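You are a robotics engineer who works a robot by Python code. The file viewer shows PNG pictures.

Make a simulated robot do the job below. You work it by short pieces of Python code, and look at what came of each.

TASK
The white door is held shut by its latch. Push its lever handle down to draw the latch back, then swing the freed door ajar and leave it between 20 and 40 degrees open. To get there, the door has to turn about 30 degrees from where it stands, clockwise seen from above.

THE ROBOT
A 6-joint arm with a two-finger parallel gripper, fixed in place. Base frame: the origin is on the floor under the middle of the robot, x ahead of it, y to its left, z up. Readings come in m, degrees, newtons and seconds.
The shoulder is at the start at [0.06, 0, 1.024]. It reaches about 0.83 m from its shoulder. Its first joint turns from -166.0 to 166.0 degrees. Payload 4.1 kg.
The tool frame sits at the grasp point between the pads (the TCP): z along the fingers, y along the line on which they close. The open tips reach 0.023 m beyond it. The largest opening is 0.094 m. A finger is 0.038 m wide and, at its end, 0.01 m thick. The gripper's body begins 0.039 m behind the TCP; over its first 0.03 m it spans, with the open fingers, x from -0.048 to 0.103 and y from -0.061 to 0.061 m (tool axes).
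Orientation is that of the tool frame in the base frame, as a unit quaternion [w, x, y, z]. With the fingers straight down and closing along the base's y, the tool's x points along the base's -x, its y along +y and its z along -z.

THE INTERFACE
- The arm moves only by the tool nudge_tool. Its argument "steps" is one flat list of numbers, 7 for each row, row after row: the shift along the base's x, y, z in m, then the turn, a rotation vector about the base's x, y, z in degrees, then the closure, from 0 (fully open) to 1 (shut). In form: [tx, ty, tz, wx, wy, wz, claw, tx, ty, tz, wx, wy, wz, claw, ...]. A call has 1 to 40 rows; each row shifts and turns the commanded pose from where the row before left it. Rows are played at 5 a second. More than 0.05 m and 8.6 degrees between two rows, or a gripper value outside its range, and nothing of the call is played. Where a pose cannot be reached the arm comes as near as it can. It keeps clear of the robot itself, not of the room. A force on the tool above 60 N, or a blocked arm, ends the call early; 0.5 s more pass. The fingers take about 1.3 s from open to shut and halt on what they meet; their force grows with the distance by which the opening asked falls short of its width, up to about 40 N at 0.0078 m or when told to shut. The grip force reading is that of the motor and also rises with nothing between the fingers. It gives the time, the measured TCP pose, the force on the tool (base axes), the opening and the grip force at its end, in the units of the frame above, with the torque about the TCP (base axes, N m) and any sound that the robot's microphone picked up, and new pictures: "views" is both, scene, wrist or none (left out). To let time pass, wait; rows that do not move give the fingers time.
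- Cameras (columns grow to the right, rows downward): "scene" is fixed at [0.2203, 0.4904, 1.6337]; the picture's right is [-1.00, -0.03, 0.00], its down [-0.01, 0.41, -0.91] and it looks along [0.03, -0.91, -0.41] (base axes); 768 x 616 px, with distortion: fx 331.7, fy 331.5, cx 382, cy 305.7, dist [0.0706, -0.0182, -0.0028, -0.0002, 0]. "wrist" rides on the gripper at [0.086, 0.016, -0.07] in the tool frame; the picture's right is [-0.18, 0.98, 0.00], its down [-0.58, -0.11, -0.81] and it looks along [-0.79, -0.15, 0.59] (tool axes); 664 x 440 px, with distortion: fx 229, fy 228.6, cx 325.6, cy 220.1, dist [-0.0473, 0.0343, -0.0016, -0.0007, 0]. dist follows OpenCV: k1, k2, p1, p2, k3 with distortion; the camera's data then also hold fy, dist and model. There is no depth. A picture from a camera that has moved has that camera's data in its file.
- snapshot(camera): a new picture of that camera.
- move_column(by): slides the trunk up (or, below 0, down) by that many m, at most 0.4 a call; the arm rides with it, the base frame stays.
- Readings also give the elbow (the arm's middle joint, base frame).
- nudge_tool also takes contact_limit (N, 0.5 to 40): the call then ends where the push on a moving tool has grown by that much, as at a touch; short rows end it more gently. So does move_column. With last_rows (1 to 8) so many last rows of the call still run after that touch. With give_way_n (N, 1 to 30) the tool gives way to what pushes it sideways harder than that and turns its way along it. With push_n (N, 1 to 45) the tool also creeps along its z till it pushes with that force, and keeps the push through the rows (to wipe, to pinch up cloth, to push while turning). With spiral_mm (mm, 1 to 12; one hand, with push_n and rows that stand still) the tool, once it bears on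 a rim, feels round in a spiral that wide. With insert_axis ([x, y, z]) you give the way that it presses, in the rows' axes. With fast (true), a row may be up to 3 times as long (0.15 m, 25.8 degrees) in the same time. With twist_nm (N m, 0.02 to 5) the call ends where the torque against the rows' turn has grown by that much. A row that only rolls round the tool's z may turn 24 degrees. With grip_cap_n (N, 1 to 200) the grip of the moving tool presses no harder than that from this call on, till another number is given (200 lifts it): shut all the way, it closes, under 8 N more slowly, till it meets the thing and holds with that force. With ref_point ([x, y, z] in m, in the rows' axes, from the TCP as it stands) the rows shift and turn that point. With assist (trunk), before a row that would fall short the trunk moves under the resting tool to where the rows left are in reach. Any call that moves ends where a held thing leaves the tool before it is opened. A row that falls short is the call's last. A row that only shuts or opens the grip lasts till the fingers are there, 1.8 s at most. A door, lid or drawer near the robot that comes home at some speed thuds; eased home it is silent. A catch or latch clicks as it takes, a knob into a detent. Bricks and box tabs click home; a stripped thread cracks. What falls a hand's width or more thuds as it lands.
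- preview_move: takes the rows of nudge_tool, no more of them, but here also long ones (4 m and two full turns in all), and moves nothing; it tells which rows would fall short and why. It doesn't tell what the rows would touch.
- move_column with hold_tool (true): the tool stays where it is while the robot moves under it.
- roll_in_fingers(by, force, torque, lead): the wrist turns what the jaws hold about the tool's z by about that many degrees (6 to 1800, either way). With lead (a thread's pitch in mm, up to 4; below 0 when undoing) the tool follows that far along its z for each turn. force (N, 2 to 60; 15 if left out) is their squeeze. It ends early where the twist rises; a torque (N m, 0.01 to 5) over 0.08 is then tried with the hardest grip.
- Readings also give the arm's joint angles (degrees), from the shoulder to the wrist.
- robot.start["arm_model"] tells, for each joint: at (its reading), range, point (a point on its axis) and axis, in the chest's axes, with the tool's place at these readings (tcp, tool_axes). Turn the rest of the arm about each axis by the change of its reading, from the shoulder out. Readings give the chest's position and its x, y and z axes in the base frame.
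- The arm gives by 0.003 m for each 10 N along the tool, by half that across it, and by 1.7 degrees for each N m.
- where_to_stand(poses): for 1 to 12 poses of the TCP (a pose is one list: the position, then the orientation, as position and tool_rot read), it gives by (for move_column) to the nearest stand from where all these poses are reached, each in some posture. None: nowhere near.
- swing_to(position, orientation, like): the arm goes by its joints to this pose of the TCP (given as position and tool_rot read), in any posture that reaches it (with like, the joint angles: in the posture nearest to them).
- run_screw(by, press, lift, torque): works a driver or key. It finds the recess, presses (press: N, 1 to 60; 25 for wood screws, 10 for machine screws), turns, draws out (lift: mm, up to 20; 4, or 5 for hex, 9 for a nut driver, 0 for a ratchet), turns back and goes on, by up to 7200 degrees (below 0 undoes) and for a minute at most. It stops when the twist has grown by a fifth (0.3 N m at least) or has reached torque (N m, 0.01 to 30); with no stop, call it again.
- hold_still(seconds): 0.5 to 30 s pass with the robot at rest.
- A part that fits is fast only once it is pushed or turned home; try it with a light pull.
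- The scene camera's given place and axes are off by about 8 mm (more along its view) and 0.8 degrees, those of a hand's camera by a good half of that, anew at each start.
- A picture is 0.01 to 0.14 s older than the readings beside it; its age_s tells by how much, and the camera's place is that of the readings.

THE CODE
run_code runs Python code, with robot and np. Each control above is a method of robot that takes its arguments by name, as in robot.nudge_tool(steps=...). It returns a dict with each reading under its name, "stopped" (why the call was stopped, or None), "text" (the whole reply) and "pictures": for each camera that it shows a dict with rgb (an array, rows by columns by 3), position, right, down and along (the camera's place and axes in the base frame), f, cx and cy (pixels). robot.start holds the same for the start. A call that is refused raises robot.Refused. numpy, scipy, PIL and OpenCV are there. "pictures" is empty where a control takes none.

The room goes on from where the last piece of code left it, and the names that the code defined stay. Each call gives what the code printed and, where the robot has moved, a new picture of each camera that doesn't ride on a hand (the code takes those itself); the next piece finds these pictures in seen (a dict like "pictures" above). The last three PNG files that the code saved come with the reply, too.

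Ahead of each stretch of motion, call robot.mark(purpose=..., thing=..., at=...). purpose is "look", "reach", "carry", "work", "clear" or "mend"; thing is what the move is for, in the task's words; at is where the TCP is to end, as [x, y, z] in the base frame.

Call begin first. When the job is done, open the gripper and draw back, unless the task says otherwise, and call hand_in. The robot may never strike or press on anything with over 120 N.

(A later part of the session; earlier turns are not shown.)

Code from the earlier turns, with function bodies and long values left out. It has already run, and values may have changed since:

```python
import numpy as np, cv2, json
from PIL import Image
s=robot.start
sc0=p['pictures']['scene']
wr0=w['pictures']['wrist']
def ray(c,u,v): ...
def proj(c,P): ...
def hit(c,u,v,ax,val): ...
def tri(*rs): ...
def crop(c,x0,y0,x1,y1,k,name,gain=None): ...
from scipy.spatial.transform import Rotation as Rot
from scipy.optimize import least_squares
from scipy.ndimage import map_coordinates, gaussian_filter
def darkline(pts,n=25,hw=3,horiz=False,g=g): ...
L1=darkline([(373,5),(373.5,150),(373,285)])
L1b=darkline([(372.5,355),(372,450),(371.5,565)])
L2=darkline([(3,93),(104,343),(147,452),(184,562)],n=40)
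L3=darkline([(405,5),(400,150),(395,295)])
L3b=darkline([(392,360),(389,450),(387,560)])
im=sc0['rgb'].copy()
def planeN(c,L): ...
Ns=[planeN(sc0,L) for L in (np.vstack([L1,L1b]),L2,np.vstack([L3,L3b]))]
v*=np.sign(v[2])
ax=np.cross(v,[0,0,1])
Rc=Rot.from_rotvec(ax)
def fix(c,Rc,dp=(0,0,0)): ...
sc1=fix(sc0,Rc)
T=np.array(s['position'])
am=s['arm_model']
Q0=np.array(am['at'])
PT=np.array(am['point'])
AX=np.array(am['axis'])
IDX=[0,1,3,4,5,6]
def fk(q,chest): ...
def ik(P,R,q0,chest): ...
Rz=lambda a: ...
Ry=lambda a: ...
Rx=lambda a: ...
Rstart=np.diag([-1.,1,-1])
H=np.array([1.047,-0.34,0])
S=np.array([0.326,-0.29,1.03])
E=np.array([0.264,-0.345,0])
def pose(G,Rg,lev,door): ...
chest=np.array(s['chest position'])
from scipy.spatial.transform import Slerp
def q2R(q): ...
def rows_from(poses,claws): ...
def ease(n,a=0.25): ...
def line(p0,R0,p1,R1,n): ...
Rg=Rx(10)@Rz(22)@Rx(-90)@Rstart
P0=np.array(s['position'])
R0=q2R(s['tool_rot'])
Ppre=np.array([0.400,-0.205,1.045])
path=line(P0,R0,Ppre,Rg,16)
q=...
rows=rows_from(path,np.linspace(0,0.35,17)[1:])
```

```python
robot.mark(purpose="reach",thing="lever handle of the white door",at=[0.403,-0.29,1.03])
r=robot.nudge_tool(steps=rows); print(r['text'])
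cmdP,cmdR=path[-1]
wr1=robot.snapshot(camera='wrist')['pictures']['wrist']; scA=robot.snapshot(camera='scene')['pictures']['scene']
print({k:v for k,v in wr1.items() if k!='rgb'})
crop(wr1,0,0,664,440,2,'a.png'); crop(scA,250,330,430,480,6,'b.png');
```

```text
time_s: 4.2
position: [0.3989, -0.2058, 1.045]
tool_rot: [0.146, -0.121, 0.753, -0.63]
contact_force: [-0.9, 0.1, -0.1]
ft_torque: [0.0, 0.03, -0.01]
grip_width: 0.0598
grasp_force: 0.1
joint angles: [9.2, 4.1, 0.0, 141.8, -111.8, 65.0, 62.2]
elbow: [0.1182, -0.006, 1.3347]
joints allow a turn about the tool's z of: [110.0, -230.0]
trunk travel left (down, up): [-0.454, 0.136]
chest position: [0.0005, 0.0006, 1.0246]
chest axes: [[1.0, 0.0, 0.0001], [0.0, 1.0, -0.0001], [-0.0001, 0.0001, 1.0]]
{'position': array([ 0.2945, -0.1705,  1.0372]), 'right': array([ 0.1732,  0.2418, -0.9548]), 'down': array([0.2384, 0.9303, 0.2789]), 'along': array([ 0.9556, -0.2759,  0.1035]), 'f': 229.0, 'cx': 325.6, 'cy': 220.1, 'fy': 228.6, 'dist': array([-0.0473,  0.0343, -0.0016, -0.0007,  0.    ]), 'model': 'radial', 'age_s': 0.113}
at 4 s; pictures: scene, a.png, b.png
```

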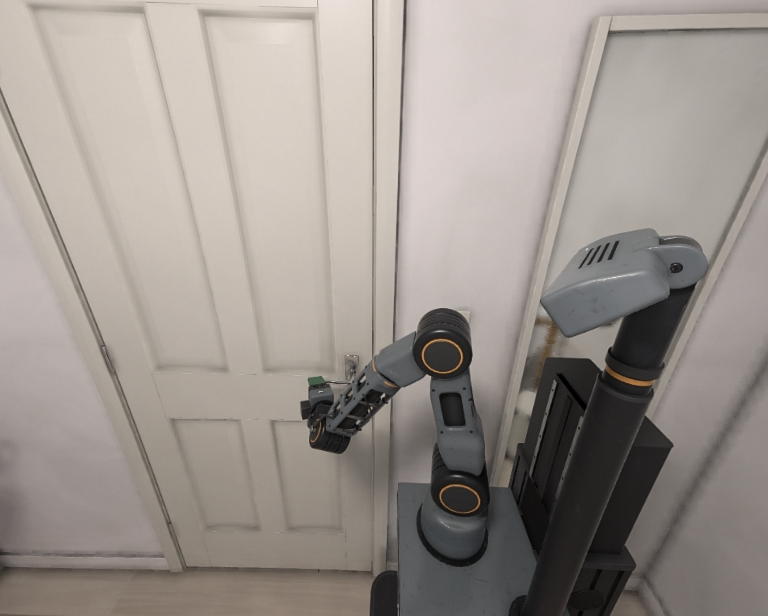

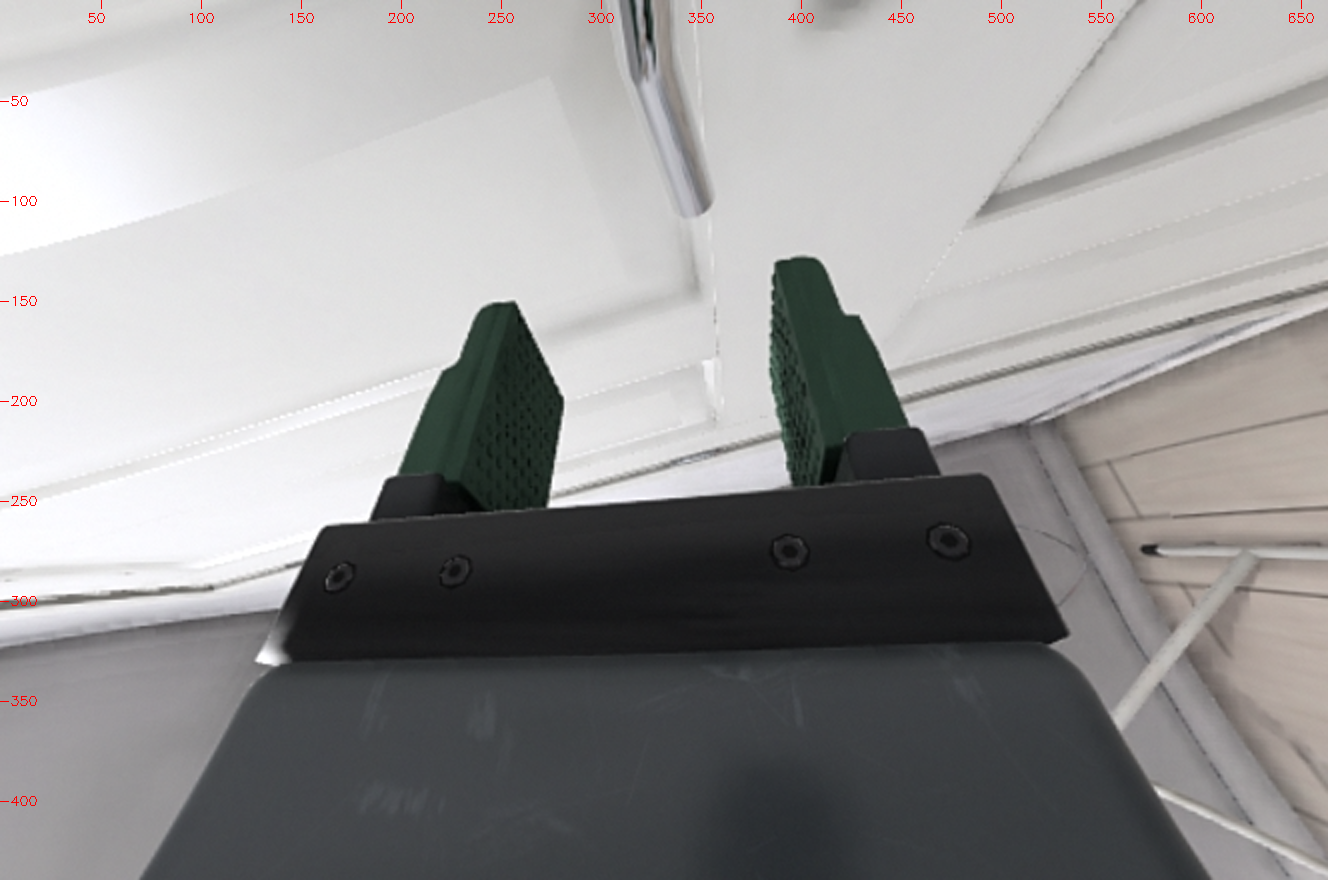

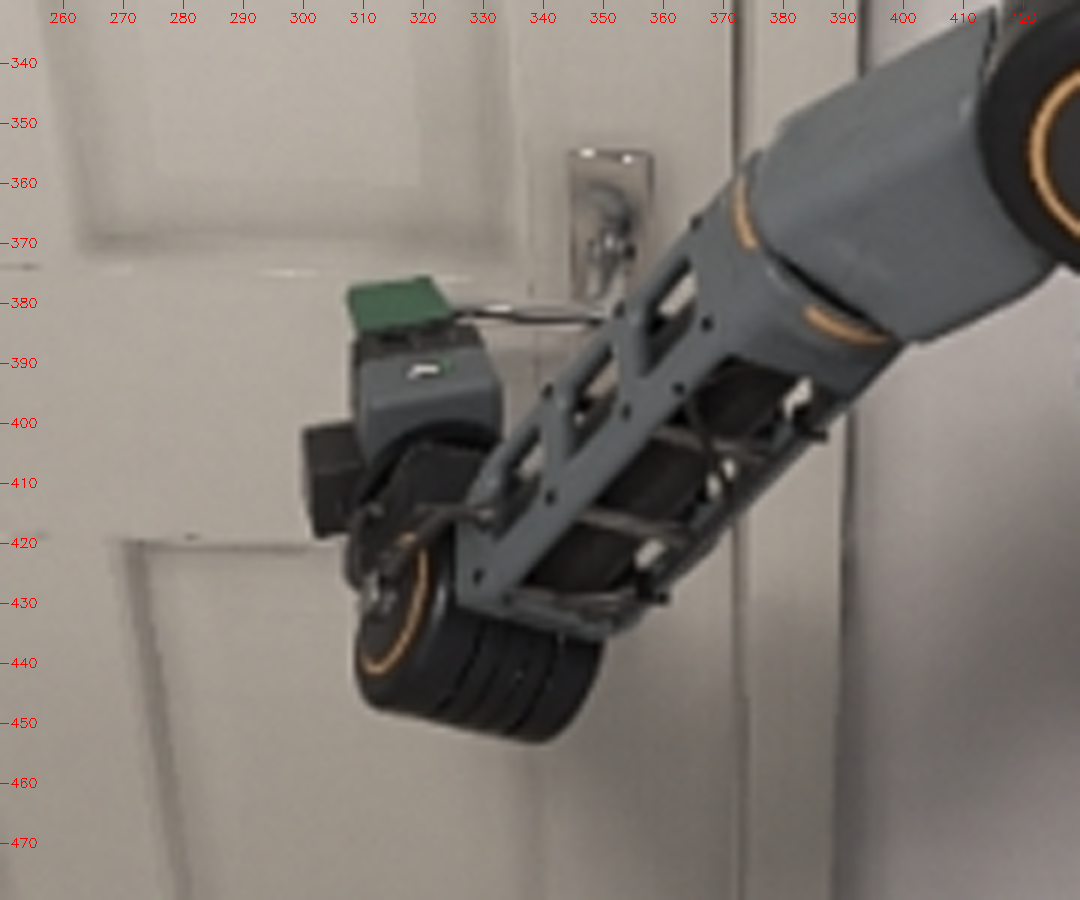

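```python
print('tip',tri(ray(wr1,347,102),ray(wr0,88,73)))
print('panel corner low',tri(ray(wr1,482,115),ray(wr0,213,131)))
print('panel corner up',tri(ray(wr1,356,150),ray(wr0,178,197)))
T1=np.array(r['position']); R1=q2R(r['tool_rot'])
F=[T+[0.019,0.057,-0.023],T+[-0.019,0.057,-0.023],T1+R1@[-0.019,-0.04,0.023],T1+R1@[0.019,-0.04,0.023]]
print(proj(sc1,F),'seen (250,412),(269,412),(307,377),(321,375.5)')
# wrist check with finger inner tip corners
print(proj(wr1,[T1+R1@[a,b,0.023] for b in(-0.03,0.03) for a in (0.019,-0.019)]))
Yl=tri(ray(wr1,347,102),ray(wr0,88,73))[0][1]
for uv in [(347,102),(335,70),(324,38),(320,1)]: print(uv,hit(wr1,*uv,1,Yl))
for uv in [(88,73),(50,38),(10,0)]: print(uv,hit(wr0,*uv,1,Yl))
crop(wr1,270,0,440,130,7,'a.png',1);
```

```text
tip (array([ 0.4327, -0.2904,  1.0155]), [0.00033187208025411074, 0.00033187208025415487])
panel corner low (array([ 0.6069, -0.3463,  0.8142]), [0.0005212327967959183, 0.0005212327967957545])
panel corner up (array([ 0.6061, -0.3508,  0.9984]), [0.002111486647275527, 0.0021114866472755085])
[[253.0907 415.9084]
 [272.0669 416.3234]
 [311.1302 379.8111]
 [325.4361 377.7339]] seen (250,412),(269,412),(307,377),(321,375.5)
[[263.4385 155.6684]
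 [287.5108 204.1569]
 [386.67   136.0075]
 [385.1113 191.9874]]
(347, 102) [ 0.4323 -0.2904  1.0157]
(335, 70) [ 0.4037 -0.2904  1.0207]
(324, 38) [ 0.3834 -0.2904  1.0238]
(320, 1) [ 0.3676 -0.2904  1.0227]
(88, 73) [ 0.4329 -0.2904  1.0151]
(50, 38) [ 0.4105 -0.2904  1.0171]
(10, 0) [ 0.3933 -0.2904  1.0171]
at 4 s; pictures: a.png
```

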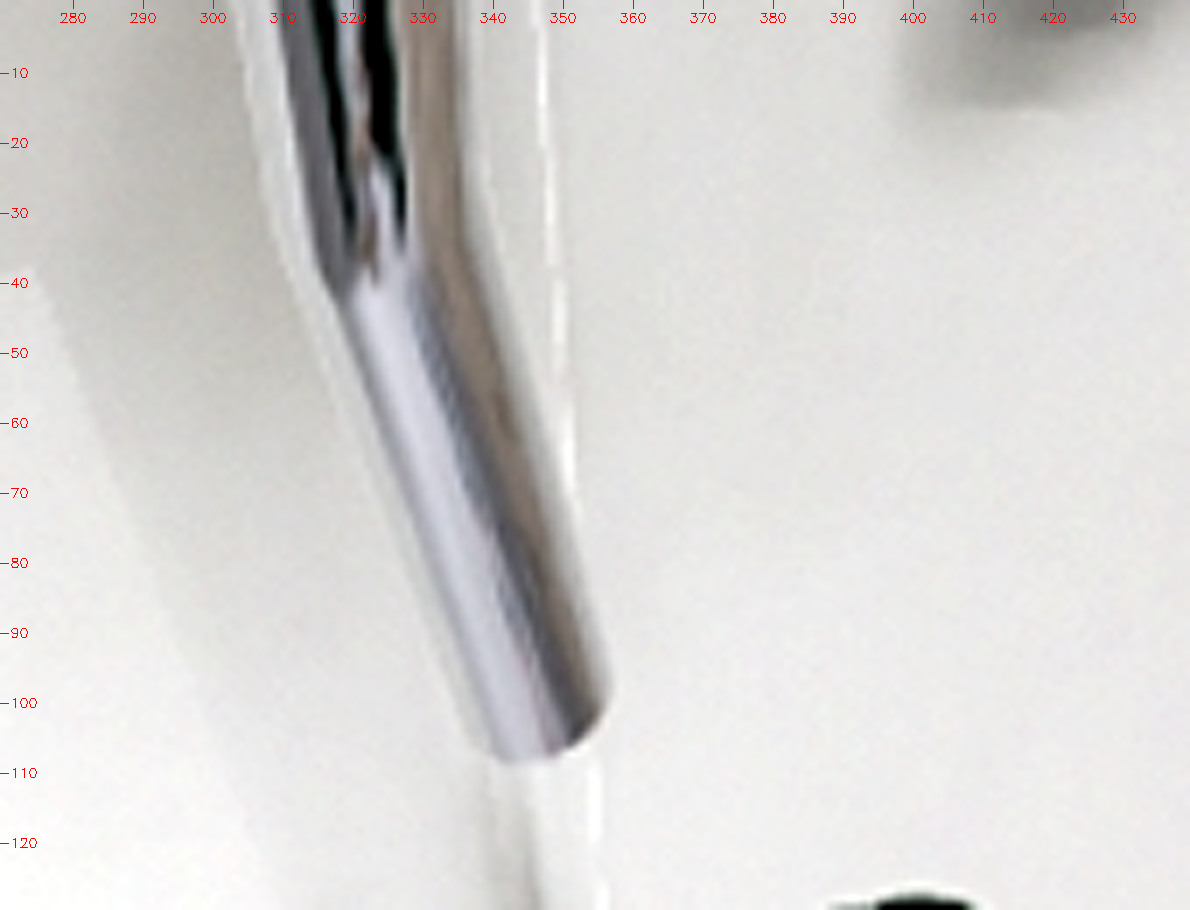

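```python
def wfix(c,Rt,x): # x: rot(3, tool axes), pos(3, tool axes)
    return fix(c,Rot.from_rotvec(Rt@x[:3]),Rt@x[3:6])
def res(x):
    sc=fix(sc0,Rot.from_rotvec(x[:3]),x[3:6]); w0=wfix(wr0,R0,x[6:12]); w1=wfix(wr1,R1,x[6:12])
    tip=x[12:15]; yd,yaw,xe,xh=x[15:19]; c1=x[19:21]; c2=x[21:23]; dw=x[23]
    D=lambda X,Z:np.array([X,yd+yaw*(X-0.4),Z])
    o=[x[:3]/0.012,x[3:6]/0.007,x[6:9]/0.007,x[9:12]/0.004,[dw/0.002]]
    o.append((proj(sc,F)-[(250,412),(269,412),(307,377),(321,375.5)]).ravel()/0.8)
    h=0.0299+dw
    o.append((proj(w1,[T1+R1@[a,b,0.023] for b in(-h,h) for a in (0.019,-0.019)])-[(257,150),(281,198),(387.5,129.5),(385,186)]).ravel()/1.5)
    h=0.0471+dw
    o.append((proj(w0,[P0+R0@[a,b,0.023] for b in(-h,h) for a in (0.019,-0.019)])-[(225,155),(255.5,203),(427,124.5),(416.5,183)]).ravel()/1.5)
    o+= [(proj(sc,tip)[0]-(309.6,382))/.7,(proj(w0,tip)[0]-(88,73))/1.2,(proj(w1,tip)[0]-(347.5,102))/1.2]
    o+= [(proj(sc,D(*c1))[0]-(267,418.8))/1.5,(proj(w0,D(*c1))[0]-(213,131))/1.5,(proj(w1,D(*c1))[0]-(482,115))/2]
    o+= [(proj(sc,D(*c2))[0]-(260.5,374))/2,(proj(w0,D(*c2))[0]-(178,197))/2.5,(proj(w1,D(*c2))[0]-(356,150))/2.5]
    def onv(c,uv,X):
        oo,d=ray(c,*uv); n=np.cross(D(X,0)-oo,[0,0,1]); return d@n/np.linalg.norm(n)*c['f']
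    o.append([onv(sc,uv,xe)/.4 for uv in np.vstack([L1[::8],L1b[::8]])])
    o.append([onv(sc,uv,xh)/.4 for uv in L2[[0,8,16,26,32]]])
    o.append([onv(w0,uv,xh)/1.5 for uv in [(300,122),(284,228)]]); o.append([onv(w1,uv,xh)/1.5 for uv in [(280,245),(460,194),(660,142)]])
    o+= [(proj(sc,D(xh,.008))[0]-(185.5,566))/1,(proj(sc,D(xe,.008))[0]-(371.3,570.5))/1,(proj(w0,D(xh,.008))[0]-(300,120))/1.5]
    return np.concatenate(o)
x0=np.r_[np.zeros(12),.433,-.29,1.016,-.345,0,.262,1.045,.607,.814,.606,1.0,0]
sol=least_squares(res,x0,x_scale=0.01); x=sol.x; print(x, sol.cost,len(sol.fun))
print('sd',np.sqrt(np.diag(np.linalg.inv(sol.jac.T@sol.jac)))[12:19])
XB=x.copy(); SC=fix(sc0,Rot.from_rotvec(x[:3]),x[3:6]); W1=wfix(wr1,R1,x[6:12]); W0=wfix(wr0,R0,x[6:12])
yd=x[15]; yl=x[13]
print('boss',hit(SC,351.5,370,1,yd+.008),'elbow',hit(SC,349.8,382.5,1,yl),'mid',hit(SC,329,381,1,yl),'plate',hit(SC,351.3,355.5,1,yd+.006),hit(SC,352,395,1,yd+.006))
for uv in [(347.5,102),(335,70),(323.5,38),(320,1)]: print(uv,hit(W1,*uv,1,yl))
print('hinge knuckle',tri(ray(SC,108,358.5),ray(W1,353,226)))
```

```text
[ 0.0074  0.0139 -0.007  -0.0065  0.0104 -0.0012  0.0057  0.0059 -0.0033
 -0.0046  0.0015 -0.0003  0.4374 -0.291   1.0149 -0.3457 -0.0017  0.257
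  1.0445  0.6081  0.8156  0.6058  0.9999  0.0015] 15.331463043713908 79
sd [0.0013 0.0014 0.0009 0.0032 0.0067 0.002  0.004 ]
boss [ 0.3206 -0.3377  1.028 ] elbow [ 0.3206 -0.291   1.0172] mid [ 0.3816 -0.291   1.0208] plate [ 0.3202 -0.3397  1.079 ] [ 0.3214 -0.3397  0.9308]
(347.5, 102) [ 0.438  -0.291   1.0145]
(335, 70) [ 0.409  -0.291   1.0199]
(323.5, 38) [ 0.3884 -0.291   1.0233]
(320, 1) [ 0.3724 -0.291   1.0219]
hinge knuckle (array([ 1.0541, -0.3484,  1.0374]), [0.0060798597459146096, 0.006079859745914976])
at 4 s; pictures: none, as the robot has not moved
```

```python
S=np.array([0.3206,-0.291,1.017]); H=np.array([1.047,-0.340,0]); E=np.array([0.257,-0.3457,0])
G=np.array([0.406,-0.294,1.0200]); Rg2=Ry(8)@Rg
path=line(cmdP,cmdR,G,Rg2,8)
tt=ease(8)
path=[(np.array([p[0],p[1],cmdP[2]+(G[2]-cmdP[2])*(1-(1-t)**2)]),R) for (p,R),t in zip(path,tt)]
rows=rows_from(path,np.linspace(.35,.5,9)[1:])+[0,0,0,0,0,0,1.0]
print(robot.preview_move(steps=rows)['text'])
robot.mark(purpose="reach",thing="lever handle of the white door",at=G.tolist())
r=robot.nudge_tool(steps=rows,views='wrist'); print(r['text'],r['stopped'])
cmdP,cmdR=path[-1]
wr2=r['pictures']['wrist']; scA=robot.snapshot(camera='scene')['pictures']['scene']
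crop(wr2,0,0,664,440,2,'a.png'); crop(scA,250,320,430,470,6,'b.png');
```

```text
every row is in reach
time_s: 7.3
position: [0.4043, -0.2938, 1.0198]
tool_rot: [0.097, -0.162, 0.762, -0.62]
contact_force: [0.0, 0.9, -0.1]
ft_torque: [0.05, -0.31, -0.06]
grip_width: 0.016
grasp_force: 40.3
joint angles: [25.0, 12.2, 0.0, 135.3, -125.1, 56.2, 60.1]
elbow: [0.1541, -0.0436, 1.3218]
joints allow a turn about the tool's z of: [110.0, -230.0]
trunk travel left (down, up): [-0.454, 0.136]
chest position: [0.0006, 0.0005, 1.0246]
chest axes: [[1.0, 0.0, 0.0], [0.0, 1.0, 0.0], [0.0, 0.0, 1.0]] None
at 7 s; pictures: scene, a.png, b.png
```

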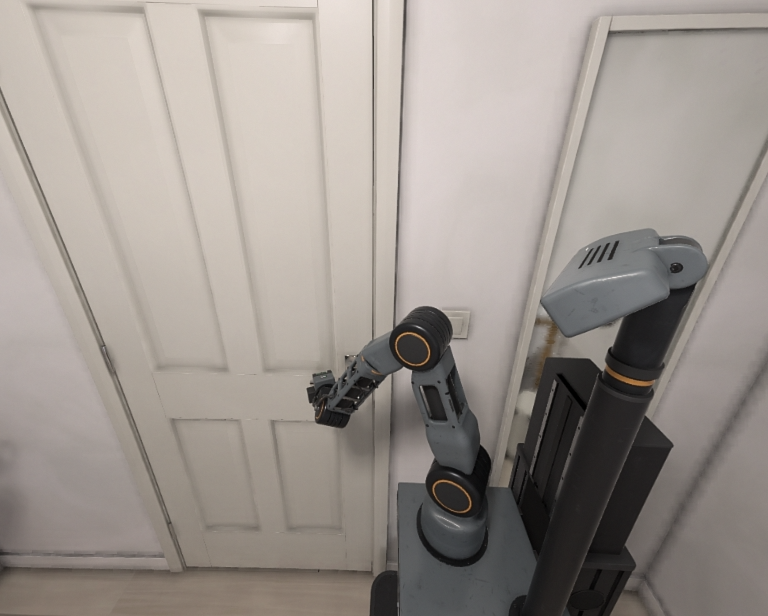

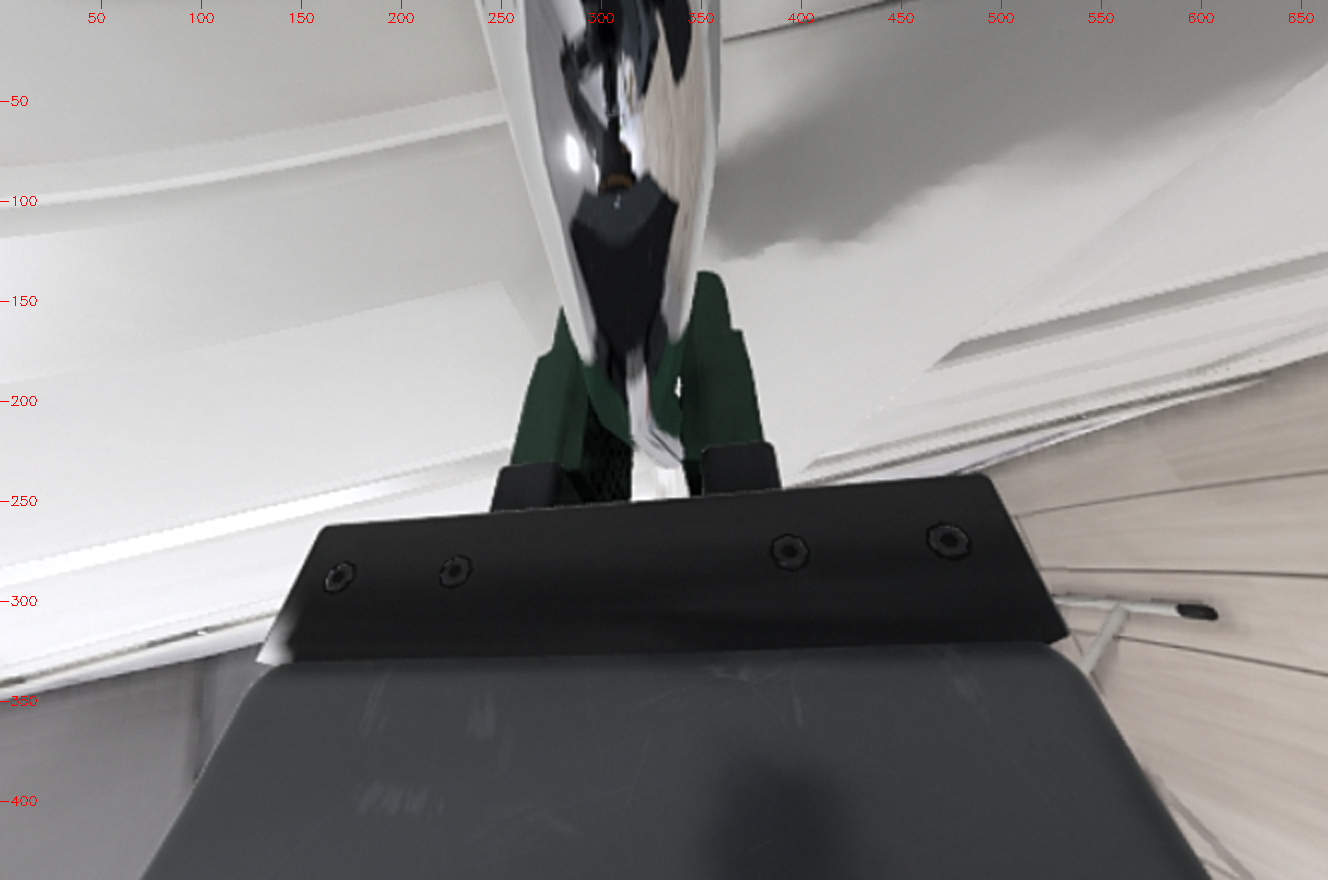

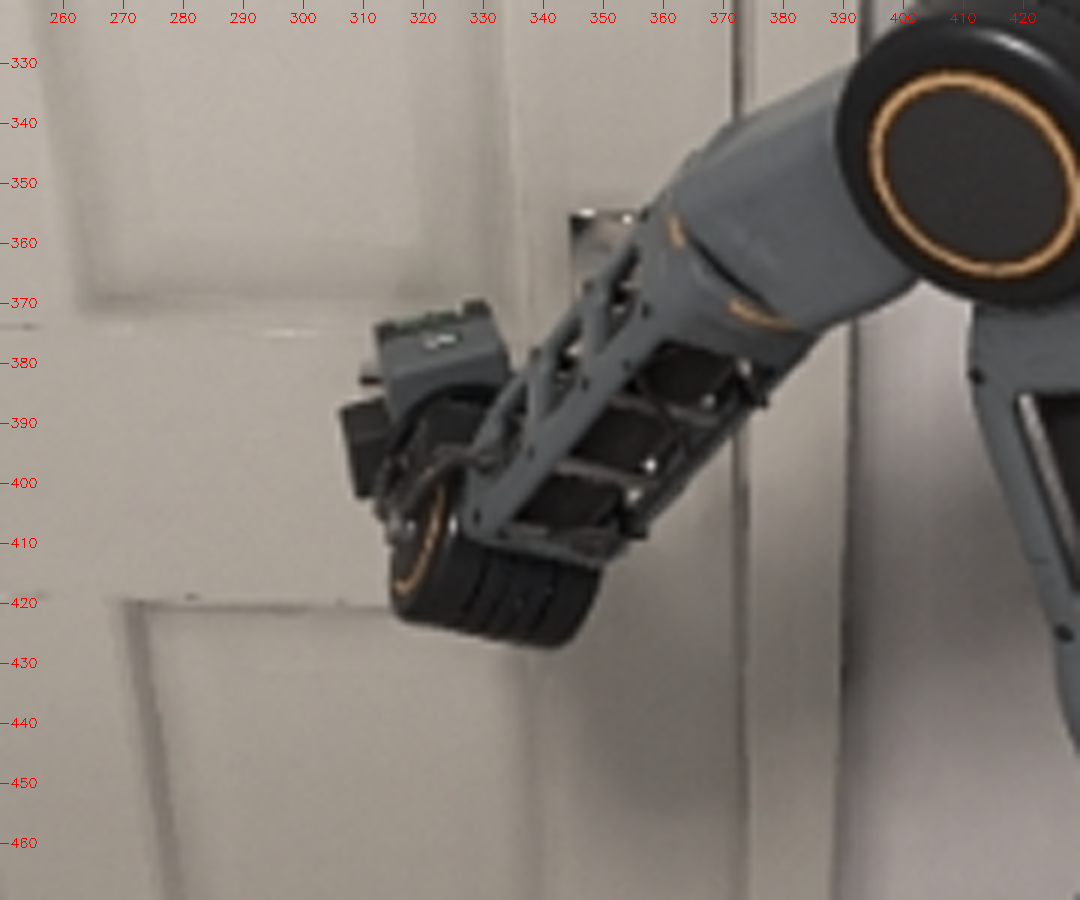

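```python
Ga=np.array(r['position']); Ra=q2R(r['tool_rot'])
def state(r):
    p=np.array(r['position']); f=np.array(r['contact_force']); t=np.array(r['ft_torque'])
    return p,f,t
def rep(r,lev,door):
    p,f,t=state(r); Rd=Rz(-door); Rl=Rd@Ry(lev); Sp=H+Rd@(S-H)
    print(r['text']); print('stopped',r['stopped'])
    print('err',p-pose(Ga,Ra,lev,door)[0],'F(radial,normal,up)',Rl.T@f,'spindle torque',(t+np.cross(p-Sp,f))@Rd[:,1])
    pl=Rd.T@(p-Sp); print('lever angle',np.degrees(np.arctan2(-pl[2],pl[0])-np.arctan2(-(Ga-S)[2],(Ga-S)[0])))
path=[pose(Ga,Ra,24*t,0) for t in ease(7)]
robot.mark(purpose="work",thing="lever handle of the white door",at=pose(Ga,Ra,38,0)[0].tolist())
r=robot.nudge_tool(steps=rows_from(path,[1]*7),contact_limit=35,views='wrist'); rep(r,24,0)
crop(r['pictures']['wrist'],0,0,664,440,2,'a.png');
```

```text
time_s: 9.3
position: [0.3984, -0.2927, 0.9876]
tool_rot: [-0.061, -0.285, 0.766, -0.574]
contact_force: [-4.7, 0.2, -0.7]
ft_torque: [0.04, -0.5, 0.08]
grip_width: 0.016
grasp_force: 40.5
joint angles: [23.9, 15.8, 0.0, 133.0, -113.8, 54.0, 33.2]
elbow: [0.1678, -0.0513, 1.3137]
joints allow a turn about the tool's z of: [140.0, -200.0]
trunk travel left (down, up): [-0.454, 0.136]
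chest position: [0.0001, 0.0004, 1.0246]
chest axes: [[1.0, -0.0001, 0.0005], [0.0001, 1.0, 0.0001], [-0.0005, -0.0001, 1.0]]
stopped None
err [0.0002 0.0011 0.0021] F(radial,normal,up) [-4.0089  0.2    -2.5511] spindle torque -0.30736000000000063
lever angle 22.617169348439152
at 9 s; pictures: scene, a.png
```

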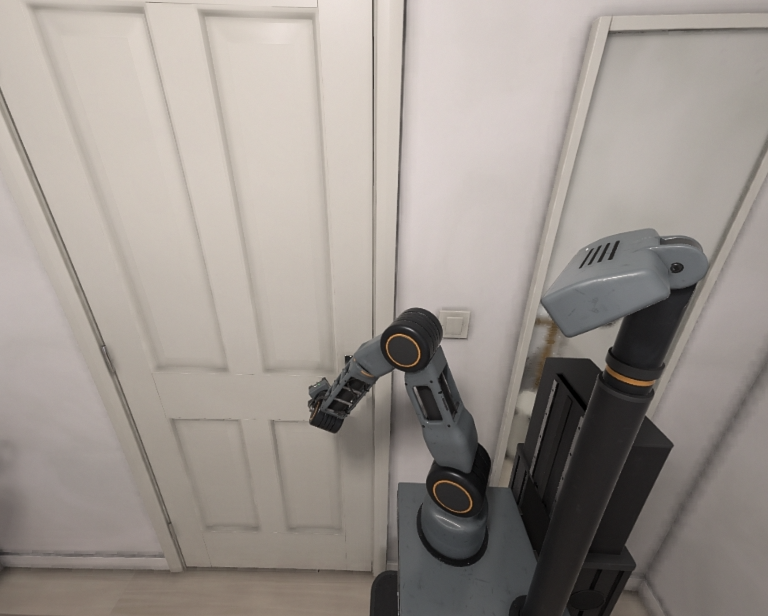

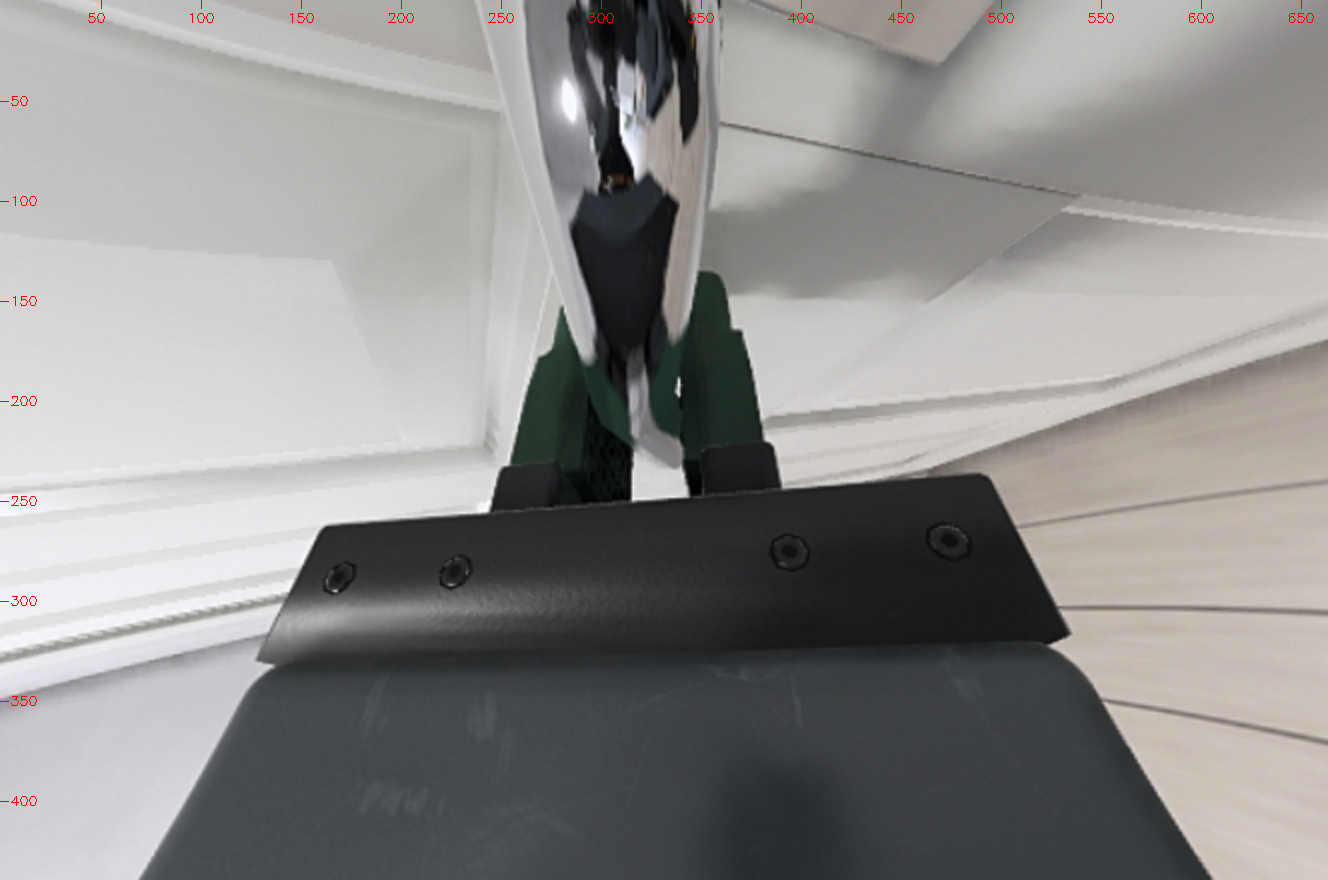

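```python
angs=np.linspace(24,48,11)
path=[pose(Ga,Ra,a,0) for a in angs]
r=robot.nudge_tool(steps=rows_from(path,[1]*10),contact_limit=7,views='wrist')
lev=Rot.from_matrix(q2R(r['tool_rot'])@Ra.T).as_rotvec(degrees=True); print(lev); rep(r,lev[1],0)
crop(r['pictures']['wrist'],0,0,664,440,2,'a.png');
```

```text
[-0.9385 39.4665  0.0562]
time_s: 11.7
position: [0.3868, -0.2943, 0.9671]
tool_rot: [-0.167, -0.363, 0.745, -0.535]
contact_force: [-1.9, 0.3, -0.1]
ft_torque: [-0.14, -0.41, 0.02]
grip_width: 0.0159
grasp_force: 40.5
joint angles: [23.5, 18.4, 0.0, 132.3, -107.6, 55.6, 16.6]
elbow: [0.1817, -0.0502, 1.3068]
joints allow a turn about the tool's z of: [150.0, -180.0]
trunk travel left (down, up): [-0.455, 0.135]
chest position: [0.0005, 0.0006, 1.0245]
chest axes: [[1.0, 0.0001, 0.0001], [-0.0001, 1.0, -0.0001], [-0.0001, 0.0001, 1.0]]
stopped in row 10: the force on the tool changed by as much as was asked; the commanded pose now lies on the row's line, as far along as the tool got
stopped stopped in row 10: the force on the tool changed by as much as was asked; the commanded pose now lies on the row's line, as far along as the tool got
err [-0.0002 -0.0005  0.0011] F(radial,normal,up) [-1.4032  0.3    -1.2849] spindle torque -0.30857000000000007
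lever angle 38.924116219656945
at 12 s; pictures: scene, a.png
```

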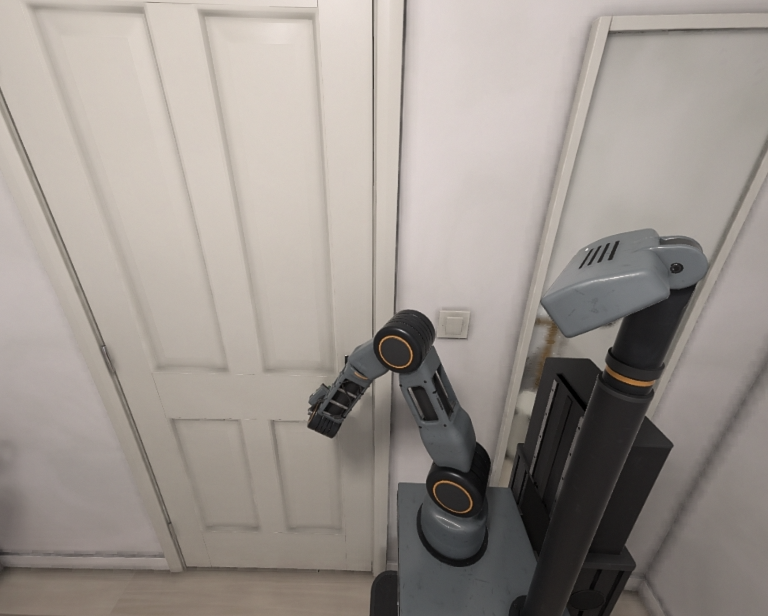

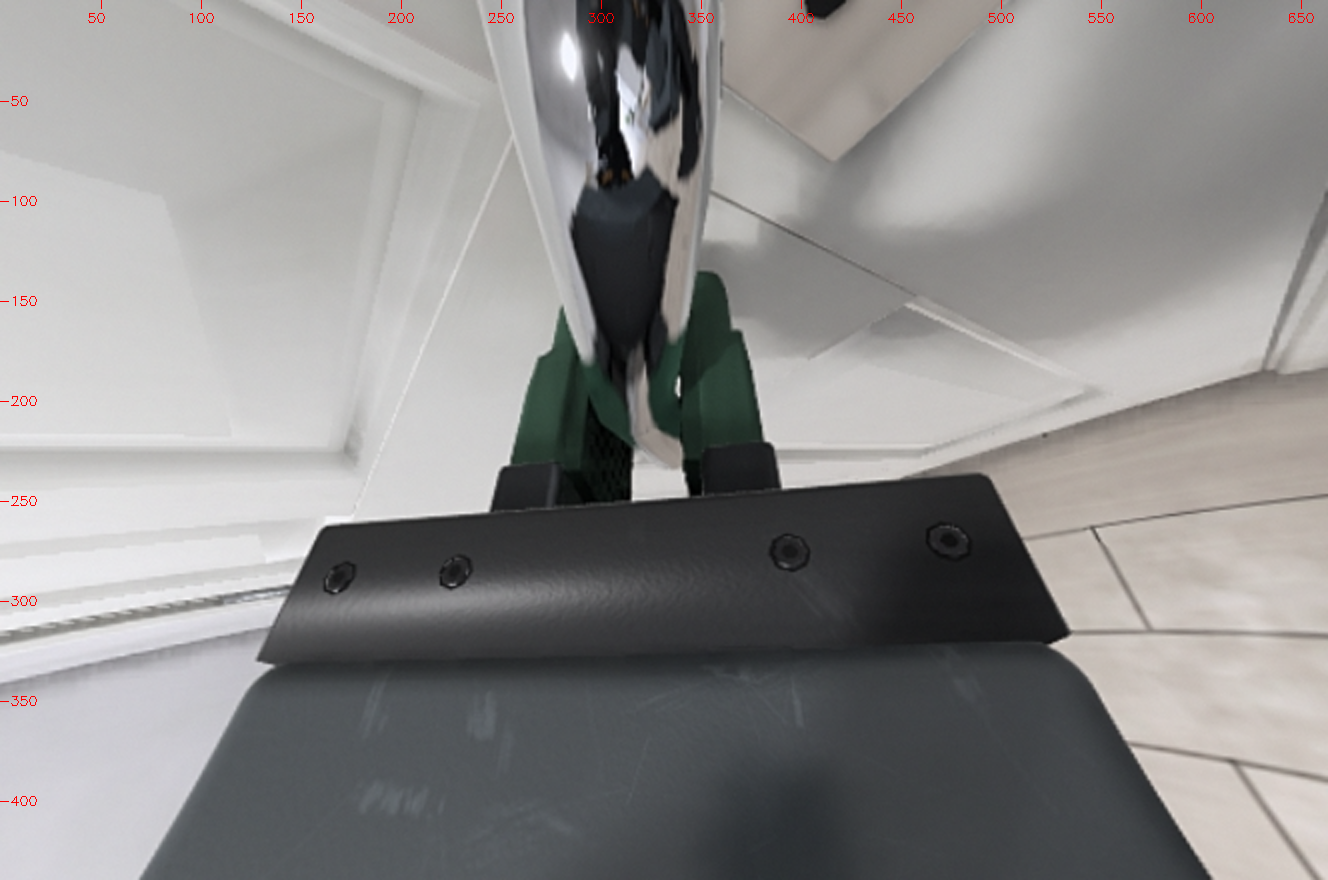

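```python
LV=39.3
path=[pose(Ga,Ra,LV,d) for d in [0,.15,.45,.85,1.25,1.65,2.05,2.45,2.8,3.0]]
robot.mark(purpose="work",thing="white door",at=pose(Ga,Ra,0,28)[0].tolist())
r=robot.nudge_tool(steps=rows_from(path,[1]*9),contact_limit=20,views='wrist'); rep(r,LV,3)
crop(r['pictures']['wrist'],0,0,664,440,2,'a.png');
```

```text
time_s: 13.9
position: [0.3888, -0.2611, 0.9673]
tool_rot: [-0.183, -0.344, 0.755, -0.528]
contact_force: [-1.9, 0.5, 0.5]
ft_torque: [-0.06, -0.44, -0.17]
grip_width: 0.016
grasp_force: 39.4
joint angles: [17.2, 18.3, 0.0, 132.4, -98.5, 59.9, 15.1]
elbow: [0.188, -0.0362, 1.3084]
joints allow a turn about the tool's z of: [150.0, -180.0]
trunk travel left (down, up): [-0.455, 0.135]
chest position: [0.0004, 0.0005, 1.0246]
chest axes: [[1.0, -0.0001, 0.0002], [0.0001, 1.0, 0.0], [-0.0002, 0.0, 1.0]]
stopped None
err [-0.0017 -0.0018  0.0011] F(radial,normal,up) [-1.8052  0.3999 -0.8314] spindle torque -0.37942238382556387
lever angle 39.329675160508785
at 14 s; pictures: scene, a.png
```

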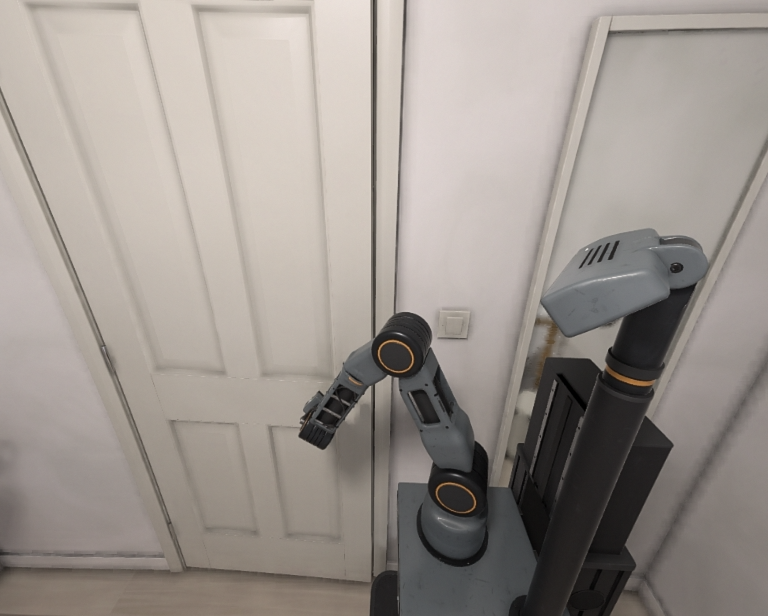

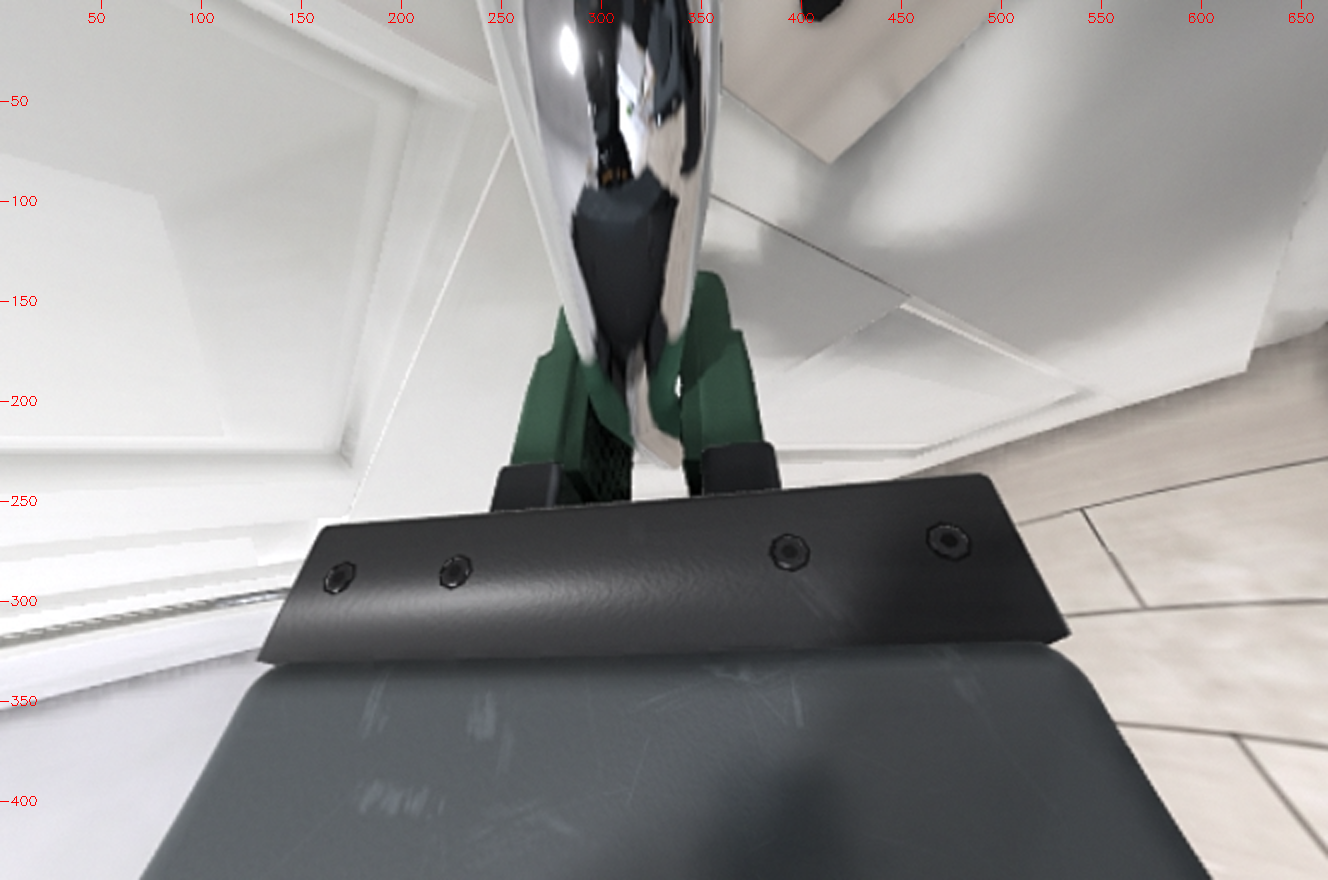

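```python
for h in (0.1,0.2,0.3): print(h,[hit(SC,*uv,2,h)[:2] for uv in [(390,571),(378,575),(372,586),(370,610)]])
for th in (4,6,8,10,12,15,20,28):
    print(th,(H+Rz(-th)@(E-H))[:2],(H+Rz(-th)@(E+[0,-.04,0]-H))[:2])
DF=28.5
n=30; ds=3+(DF-3)*ease(n,0.3)
sm=lambda t:(lambda u:u*u*(3-2*u))(np.clip(t,0,1))
ls=LV*(1-sm((ds-5)/17))+0.5*sm((ds-5)/17)
path=[pose(Ga,Ra,l,d) for l,d in zip(ls,ds)]
q=np.array(r['joint angles'])
for (p,R),l,d in list(zip(path,ls,ds))[::3]:
    q,e=ik(p,R,q,chest); pts=fk(q,chest)[2]; W=pts[5]
    Ed=H+Rz(-d)@(E-H); dd=(W-[.06,0,0])[:2]; dd/=np.linalg.norm(dd); rel=(Ed-[.06,0,0])[:2]
    print(round(l,1),round(d,1),q[IDX].round(0),'clr %.3f'%(rel[0]*dd[1]-rel[1]*dd[0]),'elbow-edge %.3f'%np.linalg.norm((pts[3]-Ed)[:2]))
rows=rows_from(path,[1]*n)
print(robot.preview_move(steps=rows)['text'])
crop(seen['scene'],330,540,430,616,10,'a.png',1);
```

```text
0.1 [array([ 0.1815, -0.2966]), array([ 0.2288, -0.2816]), array([ 0.2505, -0.2454]), array([ 0.2538, -0.1737])]
0.2 [array([ 0.1836, -0.2446]), array([ 0.2278, -0.2306]), array([ 0.2481, -0.1967]), array([ 0.2512, -0.1297])]
0.3 [array([ 0.1857, -0.1925]), array([ 0.2268, -0.1795]), array([ 0.2457, -0.148 ]), array([ 0.2486, -0.0857])]
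4 [ 0.2585 -0.2906] [ 0.2557 -0.3305]
6 [ 0.2607 -0.2631] [ 0.2566 -0.3029]
8 [ 0.2639 -0.2357] [ 0.2583 -0.2753]
10 [ 0.268  -0.2084] [ 0.2611 -0.2478]
12 [ 0.2731 -0.1813] [ 0.2648 -0.2205]
15 [ 0.2824 -0.141 ] [ 0.2721 -0.1797]
20 [ 0.3027 -0.0752] [ 0.289  -0.1127]
28 [0.3468 0.0258] [ 0.328  -0.0095]
39.3 3.0 [ 17.  18. 132. -98.  59.  15.] clr 0.233 elbow-edge 0.275
39.3 3.6 [ 16.  18. 132. -96.  60.  15.] clr 0.231 elbow-edge 0.270
39.2 5.4 [ 12.  19. 132. -91.  63.  15.] clr 0.224 elbow-edge 0.253
35.1 8.5 [  6.  19. 130. -84.  68.  18.] clr 0.208 elbow-edge 0.227
24.6 12.1 [ -1.  20. 127. -79.  73.  27.] clr 0.184 elbow-edge 0.197
12.4 15.7 [ -7.  21. 122. -76.  80.  38.] clr 0.159 elbow-edge 0.170
3.0 19.4 [-13.  24. 116. -72.  87.  46.] clr 0.134 elbow-edge 0.145
0.5 23.0 [-17.  29. 108. -68.  93.  46.] clr 0.109 elbow-edge 0.121
0.5 26.1 [-19.  34. 100. -64.  98.  45.] clr 0.089 elbow-edge 0.105
0.5 27.9 [-21.  37.  95. -62. 101.  44.] clr 0.077 elbow-edge 0.098
0.5 28.5 [-21.  38.  93. -61. 102.  43.] clr 0.074 elbow-edge 0.096
every row is in reach
at 14 s; pictures: scene, a.png
```

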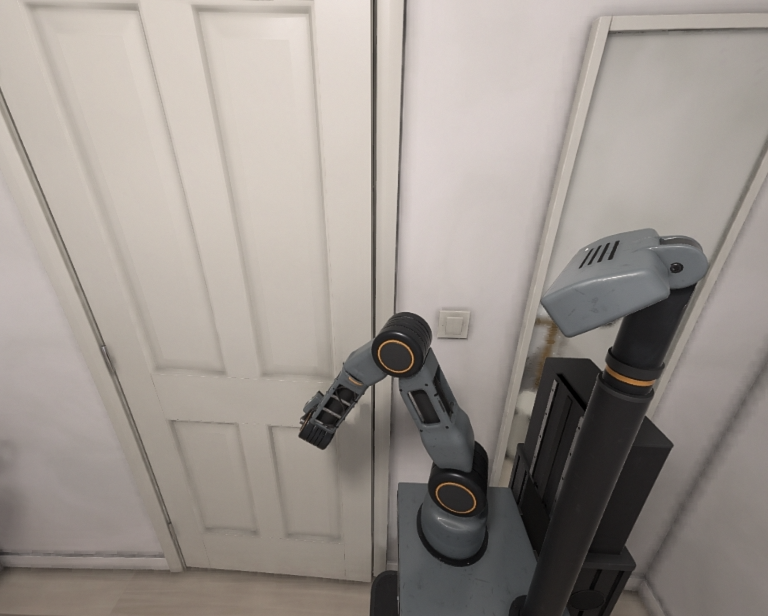

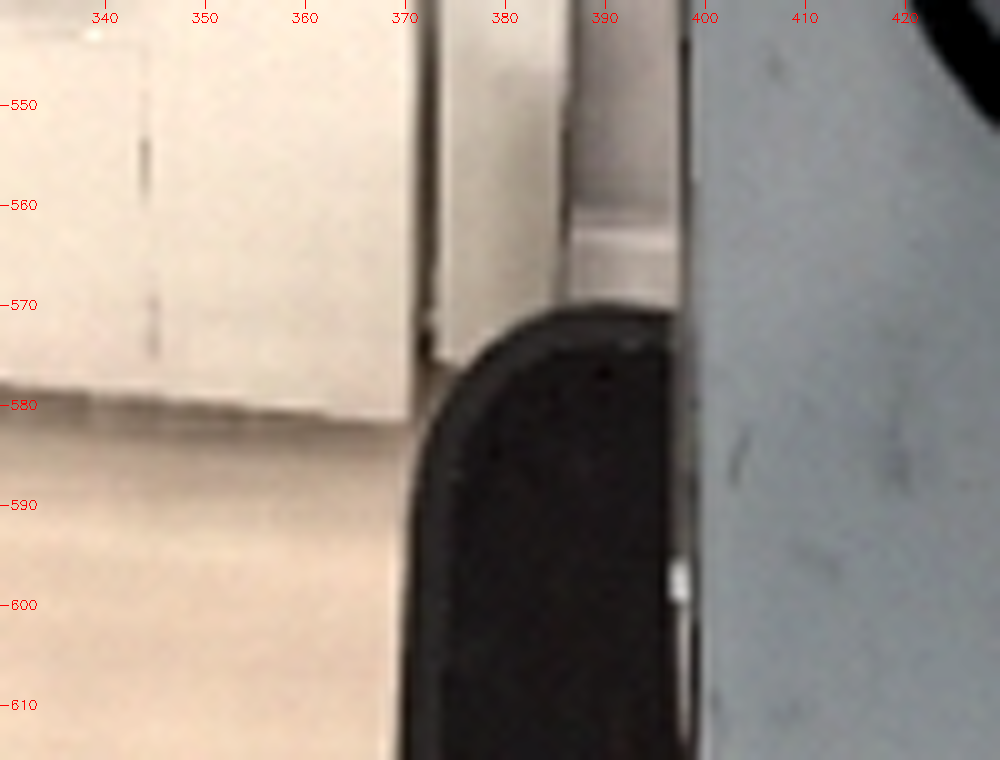

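```python
DF=28.0
n=30; ds=3+(DF-3)*ease(n,0.3)
ls=LV*(1-sm((ds-5)/17))+0.5*sm((ds-5)/17)
path=[pose(Ga,Ra,l,d) for l,d in zip(ls,ds)]
robot.mark(purpose="work",thing="white door",at=path[-1][0].tolist())
r=robot.nudge_tool(steps=rows_from(path,[1]*n),views='wrist'); rep(r,0.5,DF)
wr3=r['pictures']['wrist']
crop(wr3,0,0,664,440,2,'a.png');
```

```text
time_s: 20.2
position: [0.5011, -0.0018, 1.018]
tool_rot: [-0.071, 0.026, 0.778, -0.624]
contact_force: [5.9, -5.4, -0.2]
ft_torque: [-0.06, -0.11, -0.54]
grip_width: 0.016
grasp_force: 39.3
joint angles: [-20.1, 37.6, 0.0, 93.5, -61.7, 102.4, 42.8]
elbow: [0.2672, 0.0744, 1.2513]
joints allow a turn about the tool's z of: [130.0, -210.0]
trunk travel left (down, up): [-0.455, 0.135]
chest position: [0.0011, 0.0, 1.0247]
chest axes: [[1.0, -0.0001, -0.0006], [0.0001, 1.0, 0.0006], [0.0006, -0.0006, 1.0]]
stopped None
err [-0.0001 -0.0043 -0.0011] F(radial,normal,up) [ 7.746  -1.998  -0.1324] spindle torque -0.10042326643989836
lever angle 1.2468620803013024
at 20 s; pictures: scene, a.png
```

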